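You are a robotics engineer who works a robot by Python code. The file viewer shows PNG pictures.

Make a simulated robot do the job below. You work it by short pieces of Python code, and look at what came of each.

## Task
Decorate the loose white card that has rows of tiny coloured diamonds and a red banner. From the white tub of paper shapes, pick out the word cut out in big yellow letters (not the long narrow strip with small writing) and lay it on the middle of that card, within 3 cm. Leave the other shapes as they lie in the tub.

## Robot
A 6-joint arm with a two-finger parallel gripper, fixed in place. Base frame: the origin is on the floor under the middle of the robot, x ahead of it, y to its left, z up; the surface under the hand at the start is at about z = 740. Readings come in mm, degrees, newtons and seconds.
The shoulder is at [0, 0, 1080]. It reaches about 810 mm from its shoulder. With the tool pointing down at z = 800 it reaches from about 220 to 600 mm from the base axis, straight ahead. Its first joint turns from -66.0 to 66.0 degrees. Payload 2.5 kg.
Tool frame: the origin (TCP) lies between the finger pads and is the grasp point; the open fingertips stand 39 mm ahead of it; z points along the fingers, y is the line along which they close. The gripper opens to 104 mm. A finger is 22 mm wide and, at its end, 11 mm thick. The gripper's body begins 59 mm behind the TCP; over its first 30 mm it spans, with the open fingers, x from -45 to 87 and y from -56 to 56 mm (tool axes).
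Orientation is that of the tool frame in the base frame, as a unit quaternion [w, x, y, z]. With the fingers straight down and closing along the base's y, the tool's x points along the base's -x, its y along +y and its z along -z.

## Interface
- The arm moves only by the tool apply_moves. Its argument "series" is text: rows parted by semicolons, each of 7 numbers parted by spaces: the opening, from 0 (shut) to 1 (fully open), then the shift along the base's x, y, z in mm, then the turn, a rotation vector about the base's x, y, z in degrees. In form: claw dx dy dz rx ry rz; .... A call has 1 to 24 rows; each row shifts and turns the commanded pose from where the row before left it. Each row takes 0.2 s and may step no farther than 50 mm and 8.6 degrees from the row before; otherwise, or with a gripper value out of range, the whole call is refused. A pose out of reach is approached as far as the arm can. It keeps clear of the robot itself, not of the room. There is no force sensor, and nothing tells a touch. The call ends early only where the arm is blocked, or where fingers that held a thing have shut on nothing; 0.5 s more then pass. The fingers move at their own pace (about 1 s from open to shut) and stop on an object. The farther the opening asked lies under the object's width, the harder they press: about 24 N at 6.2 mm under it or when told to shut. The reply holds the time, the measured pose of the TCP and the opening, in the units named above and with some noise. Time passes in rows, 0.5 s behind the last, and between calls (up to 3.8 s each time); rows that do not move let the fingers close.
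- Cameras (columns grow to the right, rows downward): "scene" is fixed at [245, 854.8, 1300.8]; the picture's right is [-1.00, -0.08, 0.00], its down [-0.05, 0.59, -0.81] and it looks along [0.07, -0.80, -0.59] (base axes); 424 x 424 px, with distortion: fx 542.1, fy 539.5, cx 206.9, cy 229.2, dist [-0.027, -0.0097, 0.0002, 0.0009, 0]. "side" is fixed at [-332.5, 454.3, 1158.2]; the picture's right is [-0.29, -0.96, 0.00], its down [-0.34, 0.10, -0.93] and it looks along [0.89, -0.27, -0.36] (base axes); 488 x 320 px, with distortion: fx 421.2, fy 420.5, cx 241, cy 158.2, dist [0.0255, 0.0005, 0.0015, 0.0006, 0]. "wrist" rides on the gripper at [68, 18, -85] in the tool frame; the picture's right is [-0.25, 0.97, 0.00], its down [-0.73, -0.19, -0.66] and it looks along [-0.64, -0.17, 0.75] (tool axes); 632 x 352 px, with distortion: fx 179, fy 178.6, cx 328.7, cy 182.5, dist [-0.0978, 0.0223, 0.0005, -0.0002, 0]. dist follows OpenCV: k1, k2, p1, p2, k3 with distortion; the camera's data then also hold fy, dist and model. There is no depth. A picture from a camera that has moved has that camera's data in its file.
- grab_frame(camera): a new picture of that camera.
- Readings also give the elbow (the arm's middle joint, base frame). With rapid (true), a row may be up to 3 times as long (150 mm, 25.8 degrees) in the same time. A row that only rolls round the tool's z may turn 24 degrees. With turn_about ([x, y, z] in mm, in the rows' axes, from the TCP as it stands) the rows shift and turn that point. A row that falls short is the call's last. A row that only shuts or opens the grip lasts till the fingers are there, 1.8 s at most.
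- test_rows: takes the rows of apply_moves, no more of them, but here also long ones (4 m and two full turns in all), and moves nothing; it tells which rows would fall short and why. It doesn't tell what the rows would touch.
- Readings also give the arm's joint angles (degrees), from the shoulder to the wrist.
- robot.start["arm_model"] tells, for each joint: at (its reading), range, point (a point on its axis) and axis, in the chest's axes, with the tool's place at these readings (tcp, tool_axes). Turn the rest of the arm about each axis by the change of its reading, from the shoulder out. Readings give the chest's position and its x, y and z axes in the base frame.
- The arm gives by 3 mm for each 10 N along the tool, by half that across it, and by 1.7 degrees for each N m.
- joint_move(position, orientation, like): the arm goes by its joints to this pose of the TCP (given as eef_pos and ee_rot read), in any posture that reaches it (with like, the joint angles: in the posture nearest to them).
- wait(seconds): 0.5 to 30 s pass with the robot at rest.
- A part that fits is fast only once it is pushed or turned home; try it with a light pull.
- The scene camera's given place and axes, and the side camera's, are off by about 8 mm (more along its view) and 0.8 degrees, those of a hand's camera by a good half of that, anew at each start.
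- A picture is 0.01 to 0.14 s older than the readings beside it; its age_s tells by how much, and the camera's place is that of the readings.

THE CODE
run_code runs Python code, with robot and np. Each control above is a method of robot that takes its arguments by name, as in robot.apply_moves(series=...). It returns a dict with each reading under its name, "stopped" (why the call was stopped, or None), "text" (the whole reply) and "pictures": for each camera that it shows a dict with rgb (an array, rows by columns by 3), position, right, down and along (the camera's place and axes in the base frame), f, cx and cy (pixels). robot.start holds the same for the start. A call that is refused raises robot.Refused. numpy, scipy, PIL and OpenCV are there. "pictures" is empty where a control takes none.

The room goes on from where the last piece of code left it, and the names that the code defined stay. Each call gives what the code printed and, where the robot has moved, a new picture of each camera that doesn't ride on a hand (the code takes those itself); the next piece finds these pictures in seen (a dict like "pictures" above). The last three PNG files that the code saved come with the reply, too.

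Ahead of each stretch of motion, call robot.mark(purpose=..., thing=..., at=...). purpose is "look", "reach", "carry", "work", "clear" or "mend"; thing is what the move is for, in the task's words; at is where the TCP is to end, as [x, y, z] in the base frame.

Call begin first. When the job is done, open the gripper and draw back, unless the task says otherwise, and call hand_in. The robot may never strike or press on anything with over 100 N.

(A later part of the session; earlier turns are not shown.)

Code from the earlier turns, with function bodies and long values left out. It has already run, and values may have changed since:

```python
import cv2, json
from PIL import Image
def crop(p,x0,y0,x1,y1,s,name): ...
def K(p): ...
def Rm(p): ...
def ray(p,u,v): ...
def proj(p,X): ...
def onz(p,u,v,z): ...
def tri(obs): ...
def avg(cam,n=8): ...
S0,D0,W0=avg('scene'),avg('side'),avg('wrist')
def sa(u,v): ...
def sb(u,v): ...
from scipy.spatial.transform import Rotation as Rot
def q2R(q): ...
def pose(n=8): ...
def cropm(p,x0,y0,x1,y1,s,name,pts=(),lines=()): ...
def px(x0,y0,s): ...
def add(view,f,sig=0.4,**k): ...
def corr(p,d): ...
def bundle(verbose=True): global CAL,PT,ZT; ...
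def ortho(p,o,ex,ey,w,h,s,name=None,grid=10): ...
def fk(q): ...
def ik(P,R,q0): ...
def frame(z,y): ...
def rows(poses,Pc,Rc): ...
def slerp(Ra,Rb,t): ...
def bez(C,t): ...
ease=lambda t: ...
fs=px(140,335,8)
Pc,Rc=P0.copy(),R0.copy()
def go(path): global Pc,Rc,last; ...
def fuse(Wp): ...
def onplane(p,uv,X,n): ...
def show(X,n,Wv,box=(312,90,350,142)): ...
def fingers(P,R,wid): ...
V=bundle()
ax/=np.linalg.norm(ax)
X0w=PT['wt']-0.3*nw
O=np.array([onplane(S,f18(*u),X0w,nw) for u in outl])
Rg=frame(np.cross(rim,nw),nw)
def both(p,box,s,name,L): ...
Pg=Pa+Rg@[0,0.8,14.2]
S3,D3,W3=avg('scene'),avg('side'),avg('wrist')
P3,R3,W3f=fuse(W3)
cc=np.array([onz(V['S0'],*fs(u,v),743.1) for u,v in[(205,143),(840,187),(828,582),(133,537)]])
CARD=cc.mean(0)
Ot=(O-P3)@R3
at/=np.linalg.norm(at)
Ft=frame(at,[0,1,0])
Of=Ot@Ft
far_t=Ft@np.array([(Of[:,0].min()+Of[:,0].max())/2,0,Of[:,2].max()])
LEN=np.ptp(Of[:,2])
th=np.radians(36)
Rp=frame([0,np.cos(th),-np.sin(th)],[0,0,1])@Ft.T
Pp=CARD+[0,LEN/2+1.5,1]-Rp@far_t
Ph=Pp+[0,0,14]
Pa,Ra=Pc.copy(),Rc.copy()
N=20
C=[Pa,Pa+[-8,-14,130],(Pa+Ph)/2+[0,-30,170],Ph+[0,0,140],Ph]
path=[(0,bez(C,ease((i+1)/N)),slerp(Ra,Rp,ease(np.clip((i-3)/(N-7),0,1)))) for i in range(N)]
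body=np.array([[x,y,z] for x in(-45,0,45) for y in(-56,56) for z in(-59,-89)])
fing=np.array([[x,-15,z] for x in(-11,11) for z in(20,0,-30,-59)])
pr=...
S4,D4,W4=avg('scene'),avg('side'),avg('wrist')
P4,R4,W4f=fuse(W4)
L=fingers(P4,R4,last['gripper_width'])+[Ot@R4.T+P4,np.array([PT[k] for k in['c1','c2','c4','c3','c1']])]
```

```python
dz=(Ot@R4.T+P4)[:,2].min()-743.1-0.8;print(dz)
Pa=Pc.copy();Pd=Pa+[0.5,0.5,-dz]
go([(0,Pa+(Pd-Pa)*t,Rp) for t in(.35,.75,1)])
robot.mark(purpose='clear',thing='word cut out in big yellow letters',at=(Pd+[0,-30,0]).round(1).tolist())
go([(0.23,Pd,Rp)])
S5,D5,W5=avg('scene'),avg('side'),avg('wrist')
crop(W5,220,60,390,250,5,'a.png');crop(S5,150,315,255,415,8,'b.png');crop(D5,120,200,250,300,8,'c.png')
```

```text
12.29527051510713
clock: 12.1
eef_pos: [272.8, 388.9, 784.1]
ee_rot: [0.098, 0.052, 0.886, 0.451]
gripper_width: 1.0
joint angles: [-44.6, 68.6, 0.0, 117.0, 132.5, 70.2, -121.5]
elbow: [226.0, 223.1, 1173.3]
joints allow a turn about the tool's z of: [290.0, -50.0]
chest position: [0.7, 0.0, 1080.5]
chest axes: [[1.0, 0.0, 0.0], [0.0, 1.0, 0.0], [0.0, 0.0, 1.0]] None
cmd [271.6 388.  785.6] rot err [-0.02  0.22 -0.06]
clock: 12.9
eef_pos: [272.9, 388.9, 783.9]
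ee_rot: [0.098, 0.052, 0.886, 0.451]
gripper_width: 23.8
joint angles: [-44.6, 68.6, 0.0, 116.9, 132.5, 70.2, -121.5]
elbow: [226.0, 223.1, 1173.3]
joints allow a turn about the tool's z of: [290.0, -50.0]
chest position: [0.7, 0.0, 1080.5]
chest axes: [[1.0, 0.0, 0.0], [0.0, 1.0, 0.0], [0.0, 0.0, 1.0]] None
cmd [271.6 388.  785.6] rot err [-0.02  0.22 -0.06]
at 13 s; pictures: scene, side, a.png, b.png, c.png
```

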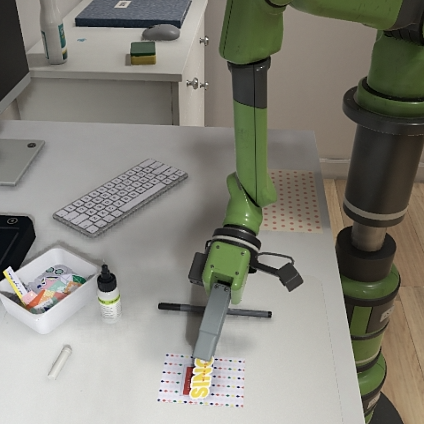

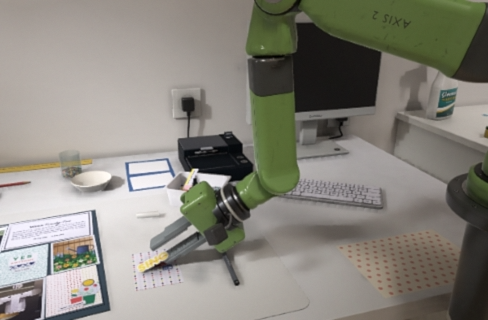

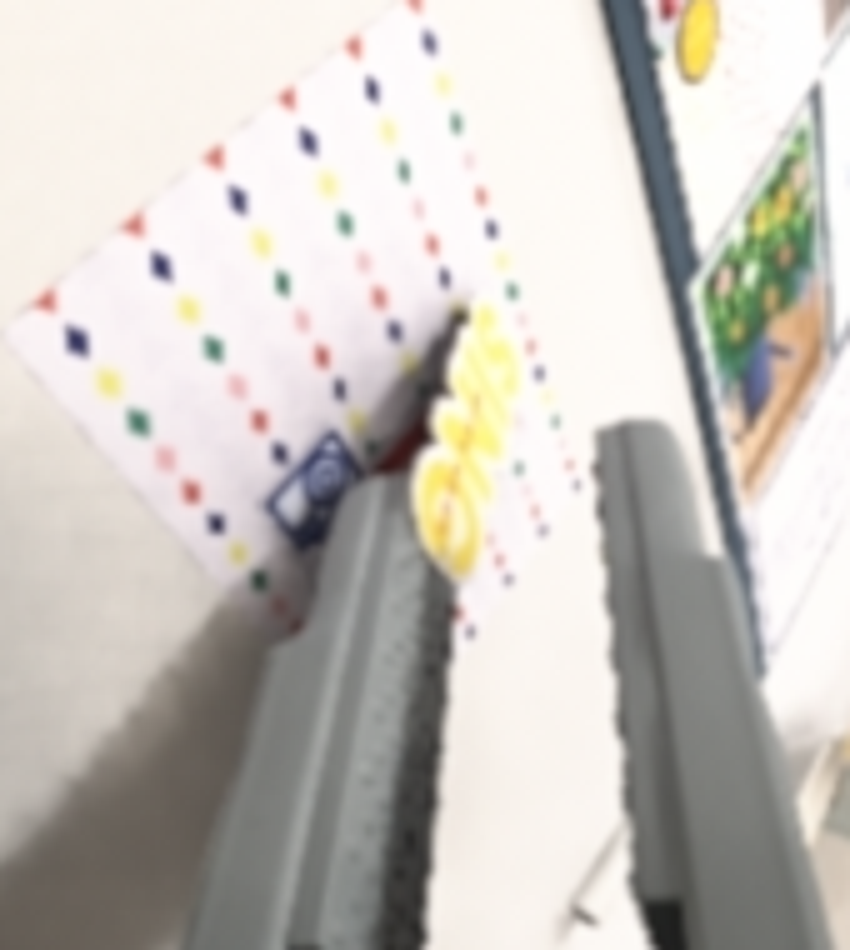

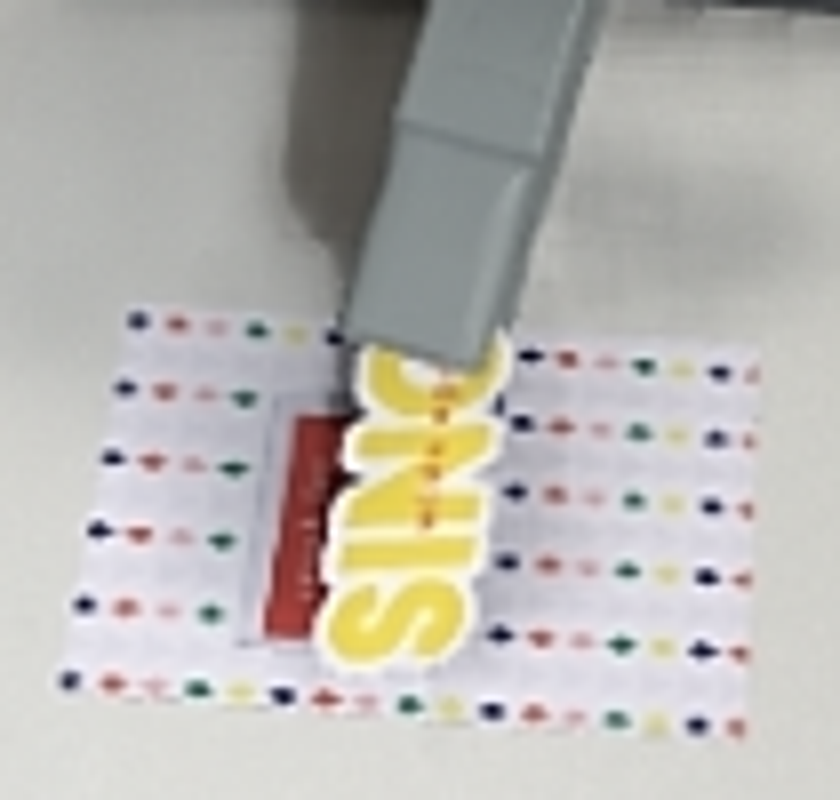

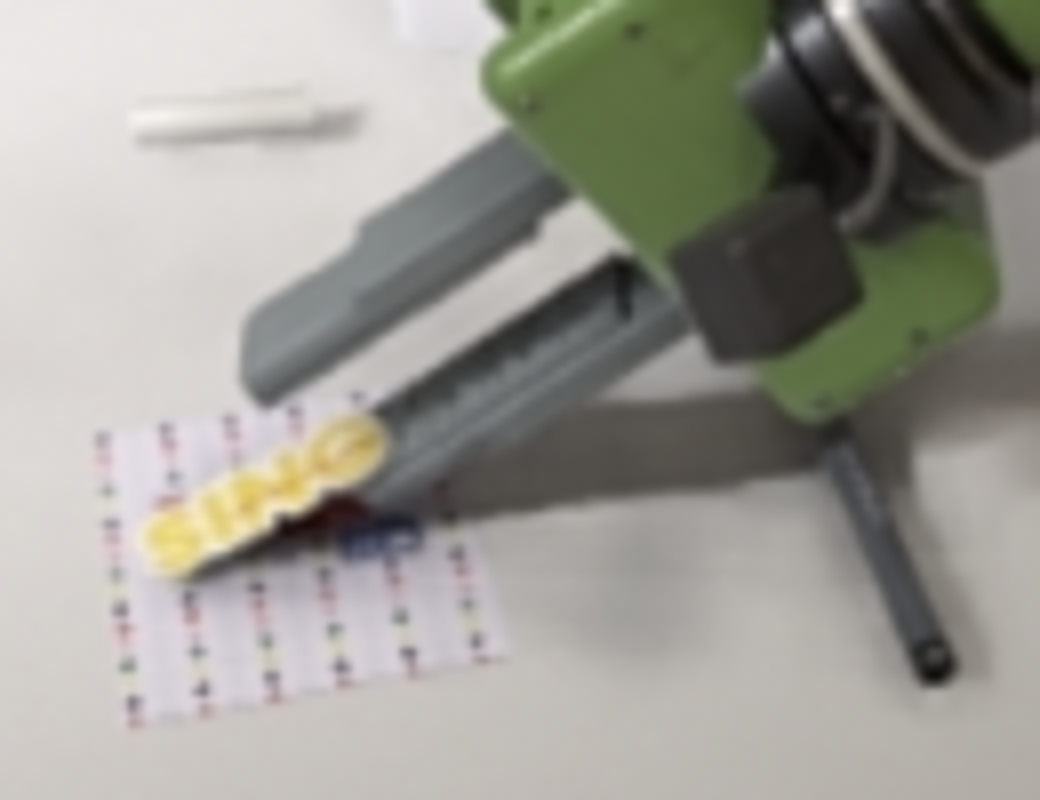

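```python
tip_t=np.array([0,-12,24.4]);T0=Pc+Rc@tip_t;Ra=Rc.copy();N=9;path=[]
low=np.array([[x,-23,24.4] for x in(-11,11)])
for i in range(N):
    t=(i+1)/N;R=Rot.from_rotvec([-np.radians(17)*ease(min(1,t*1.5)),0,0]).as_matrix()@Ra
    P=T0+np.array([0,-28*ease(t),-3*ease(min(1,2*t))])-R@tip_t;path.append((0.23,P,R))
    print(P.round(1),(low@R.T+P)[:,2].min().round(1)-1.6,(body@R.T+P)[:,2].min().round())
tr=robot.test_rows(series=rows(path,Pc,Rc))['text'];print(tr)
if 'every row is in reach' in tr:
    robot.mark(purpose='clear',thing='word cut out in big yellow letters',at=path[-1][1].round(1).tolist())
    go(path)
    S6,D6,W6=avg('scene'),avg('side'),avg('wrist')
    crop(W6,220,30,420,230,5,'a.png');crop(S6,150,315,255,415,8,'b.png');crop(D6,120,200,250,300,8,'c.png')
```

```text
[271.6 387.6 785.5] 749.6999999999999 770.0
[271.6 386.3 785.2] 749.1 773.0
[271.6 384.4 784.9] 748.5 778.0
[271.6 381.8 784.8] 748.3 783.0
[271.6 378.6 785. ] 748.6 788.0
[271.6 374.7 785.1] 748.6999999999999 789.0
[271.6 371.  785.1] 748.6999999999999 789.0
[271.6 368.4 785.1] 748.6999999999999 789.0
[271.6 367.5 785.1] 748.6999999999999 789.0
every row is in reach
clock: 14.9
eef_pos: [273.1, 368.2, 783.9]
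ee_rot: [0.103, 0.036, 0.942, 0.316]
gripper_width: 23.8
joint angles: [-47.1, 61.2, 0.0, 117.8, 145.5, 44.1, -116.7]
elbow: [208.3, 224.0, 1215.4]
joints allow a turn about the tool's z of: [290.0, -50.0]
chest position: [0.7, 0.0, 1080.5]
chest axes: [[1.0, 0.0, 0.0], [0.0, 1.0, 0.0], [0.0, 0.0, 1.0]] None
cmd [271.6 367.5 785.1] rot err [0.11 0.32 0.04]
at 15 s; pictures: scene, side, a.png, b.png, c.png
```

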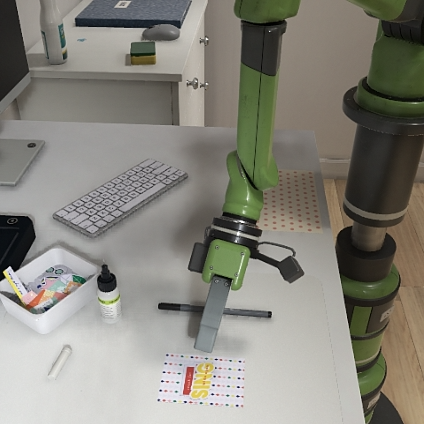

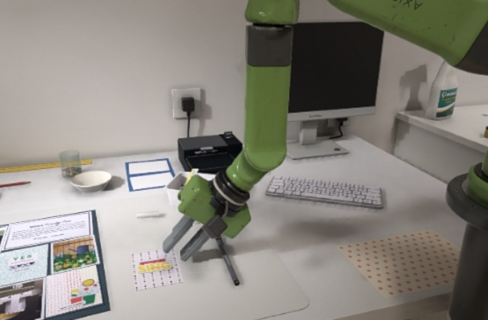

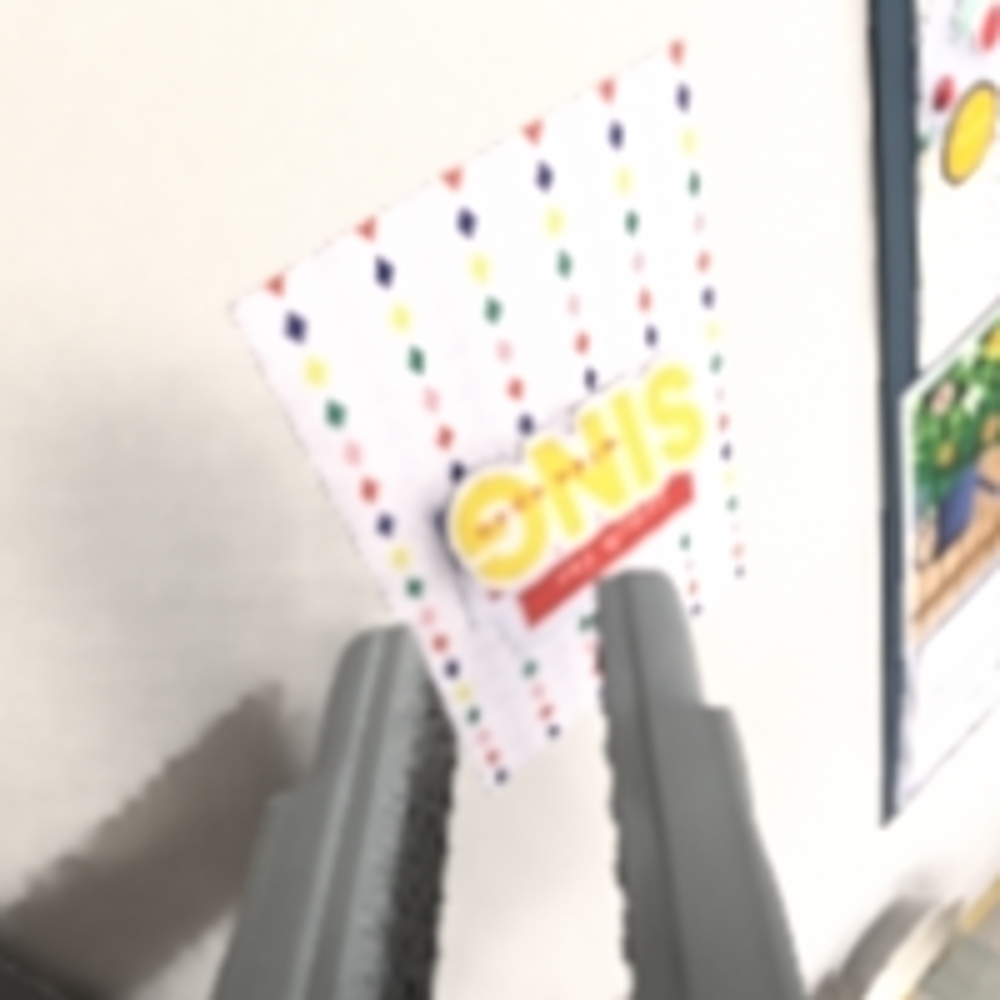

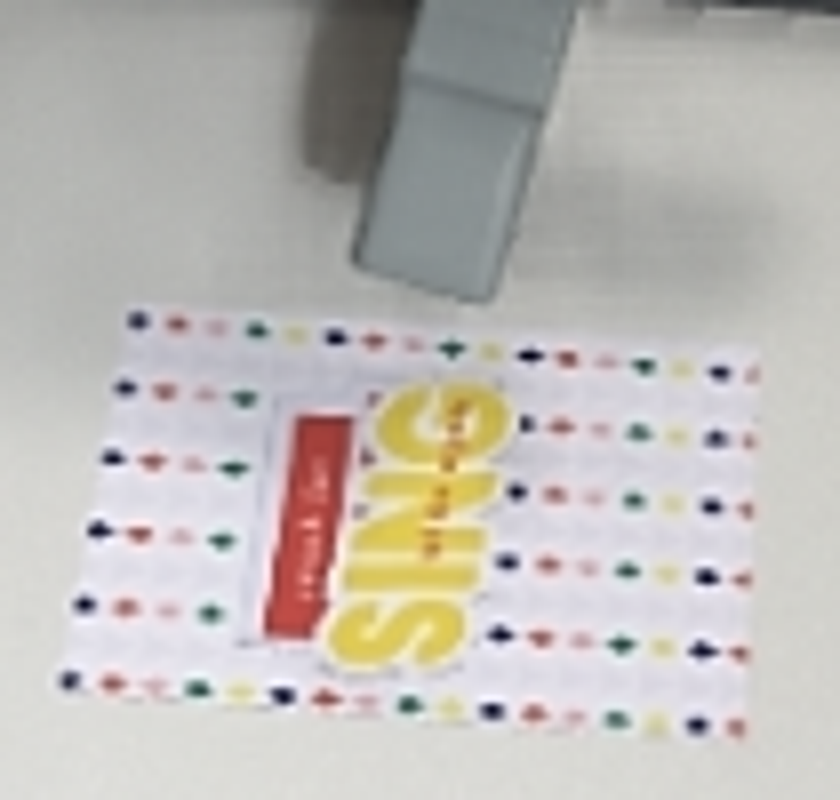

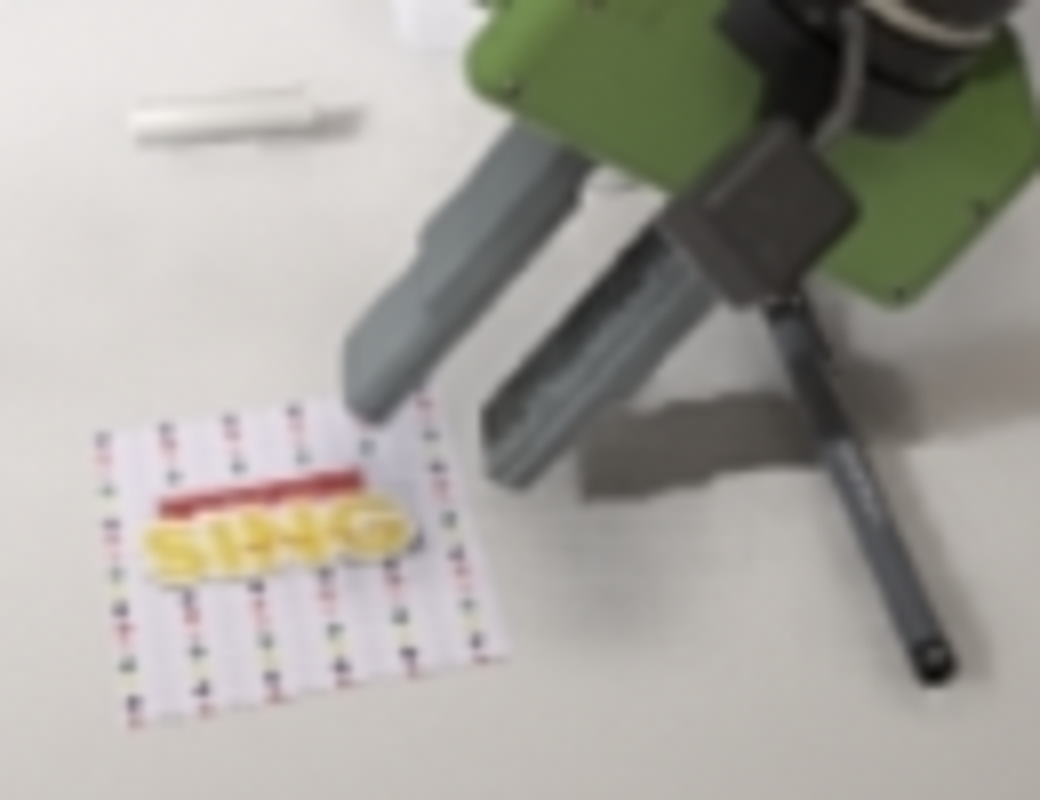

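```python
Pa=Pc.copy();Pe=Pa+[0,-45,150];N=8
path=[(0.23 if i<2 else min(1,0.23+0.2*(i-1)),Pa+(Pe-Pa)*ease((i+1)/N),Rc.copy()) for i in range(N)]
tr=robot.test_rows(series=rows(path,Pc,Rc))['text'];print(tr)
if 'every row is in reach' in tr:
    robot.mark(purpose='clear',thing='card with the yellow word',at=Pe.round(1).tolist())
    go(path)
S7,D7=avg('scene'),avg('side')
Sx=corr(S7,CAL['scene'])
im=ortho(Sx,CARD+[0,0,1],[0,-1,0],[-1,0,0],110,130,7,'a.png',grid=0).astype(int)
m=((im[...,0]-im[...,2]>75)&(im[...,1]-im[...,2]>65)).astype(np.uint8)
n,lab,st,ce=cv2.connectedComponentsWithStats(m);keep=np.isin(lab,[i for i in range(1,n) if st[i,4]>1200]);ys,xs=np.nonzero(keep)
print('word centre from card centre (mm):',(xs.min()+xs.max())/14-55,(ys.min()+ys.max())/14-65,'size',np.ptp(xs)/7,np.ptp(ys)/7)
a=crop(S0,0,225,140,390,5.5,'b.png');b=crop(S7,0,225,140,390,5.5,'b.png');Image.fromarray(np.hstack([np.array(a),np.array(b)])).save('b.png')
```

```text
every row is in reach
clock: 16.9
eef_pos: [272.0, 322.3, 934.4]
ee_rot: [0.105, 0.036, 0.942, 0.317]
gripper_width: 104.3
joint angles: [-41.3, 31.7, 0.0, 131.2, 128.1, 29.0, -94.4]
elbow: [149.9, 130.4, 1344.7]
joints allow a turn about the tool's z of: [260.0, -80.0]
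chest position: [0.7, 0.0, 1080.5]
chest axes: [[1.0, 0.0, 0.0], [0.0, 1.0, 0.0], [0.0, 0.0, 1.0]] None
cmd [271.6 322.5 935.1] rot err [ 0.21  0.1  -0.02]
word centre from card centre (mm): -2.142857142857146 0.2142857142857082 size 52.857142857142854 22.714285714285715
at 17 s; pictures: scene, side, a.png, b.png
```

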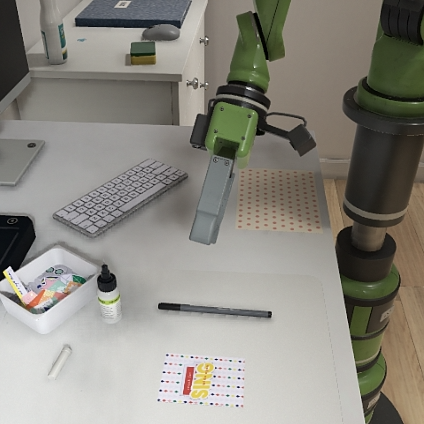

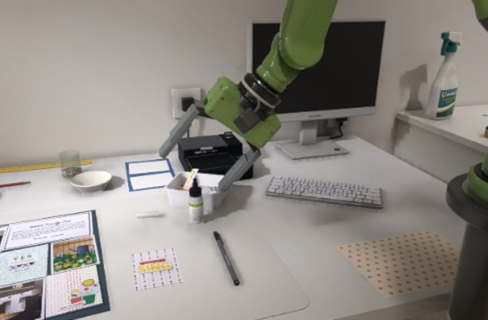

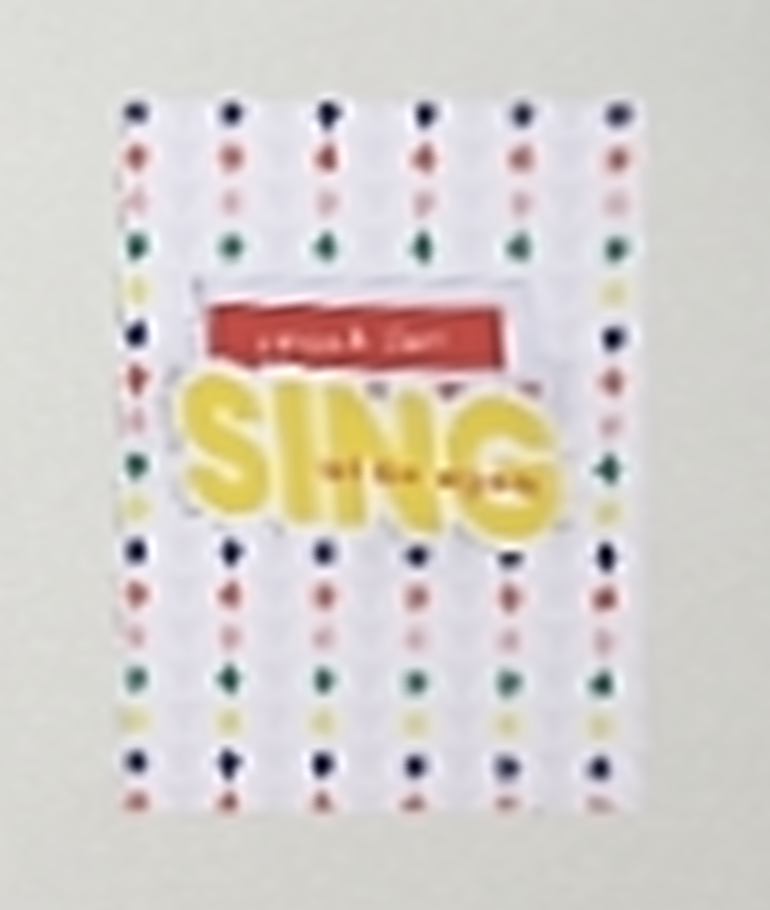

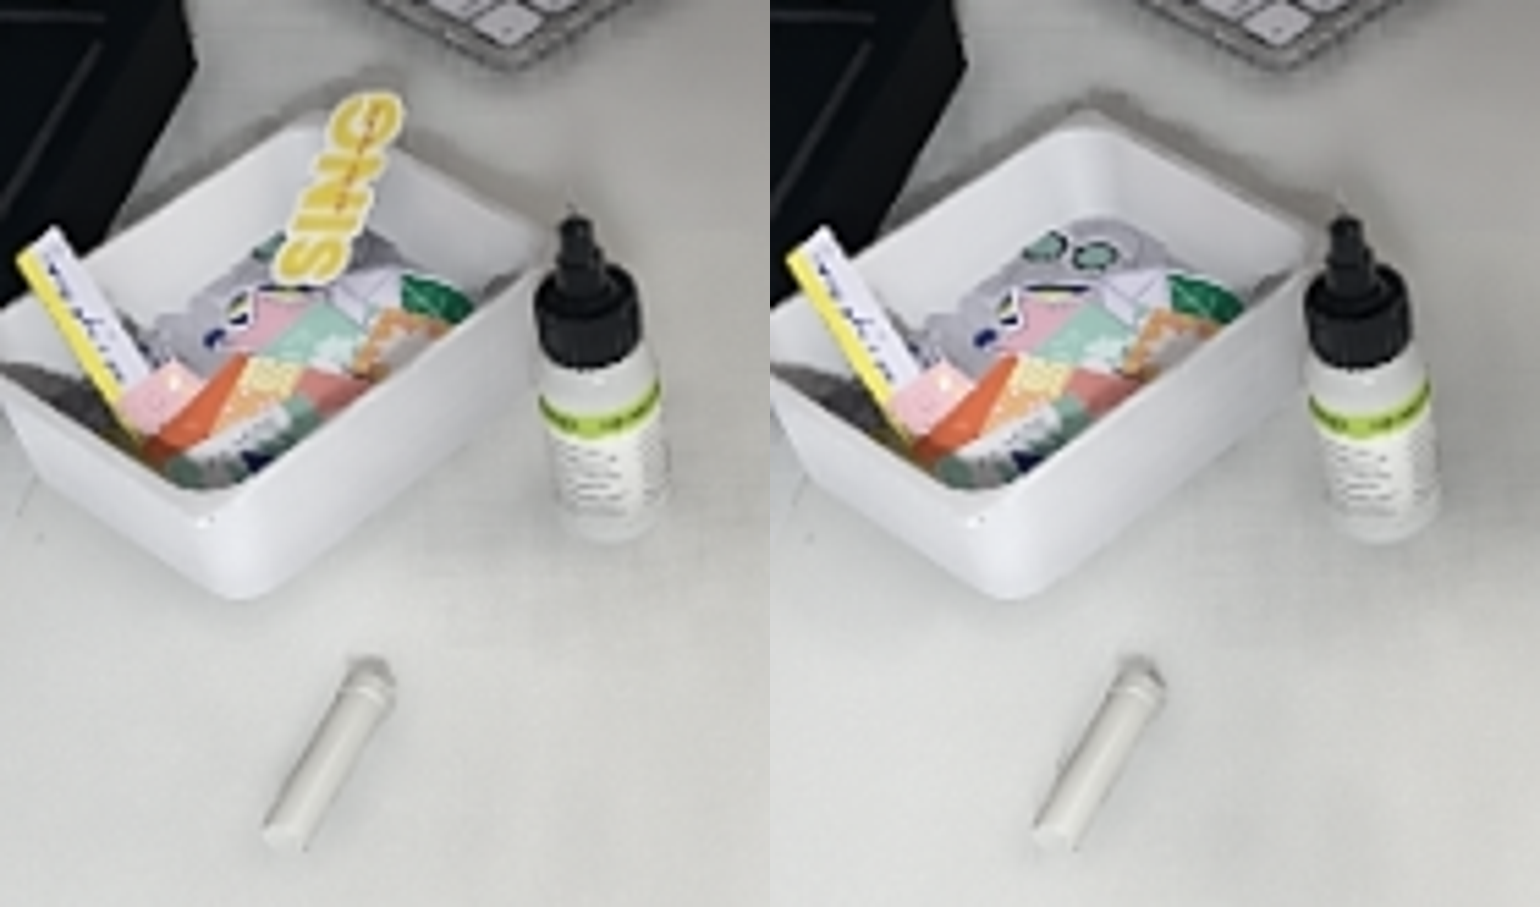

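Request:
hand_in()

```text
Handed in.
```

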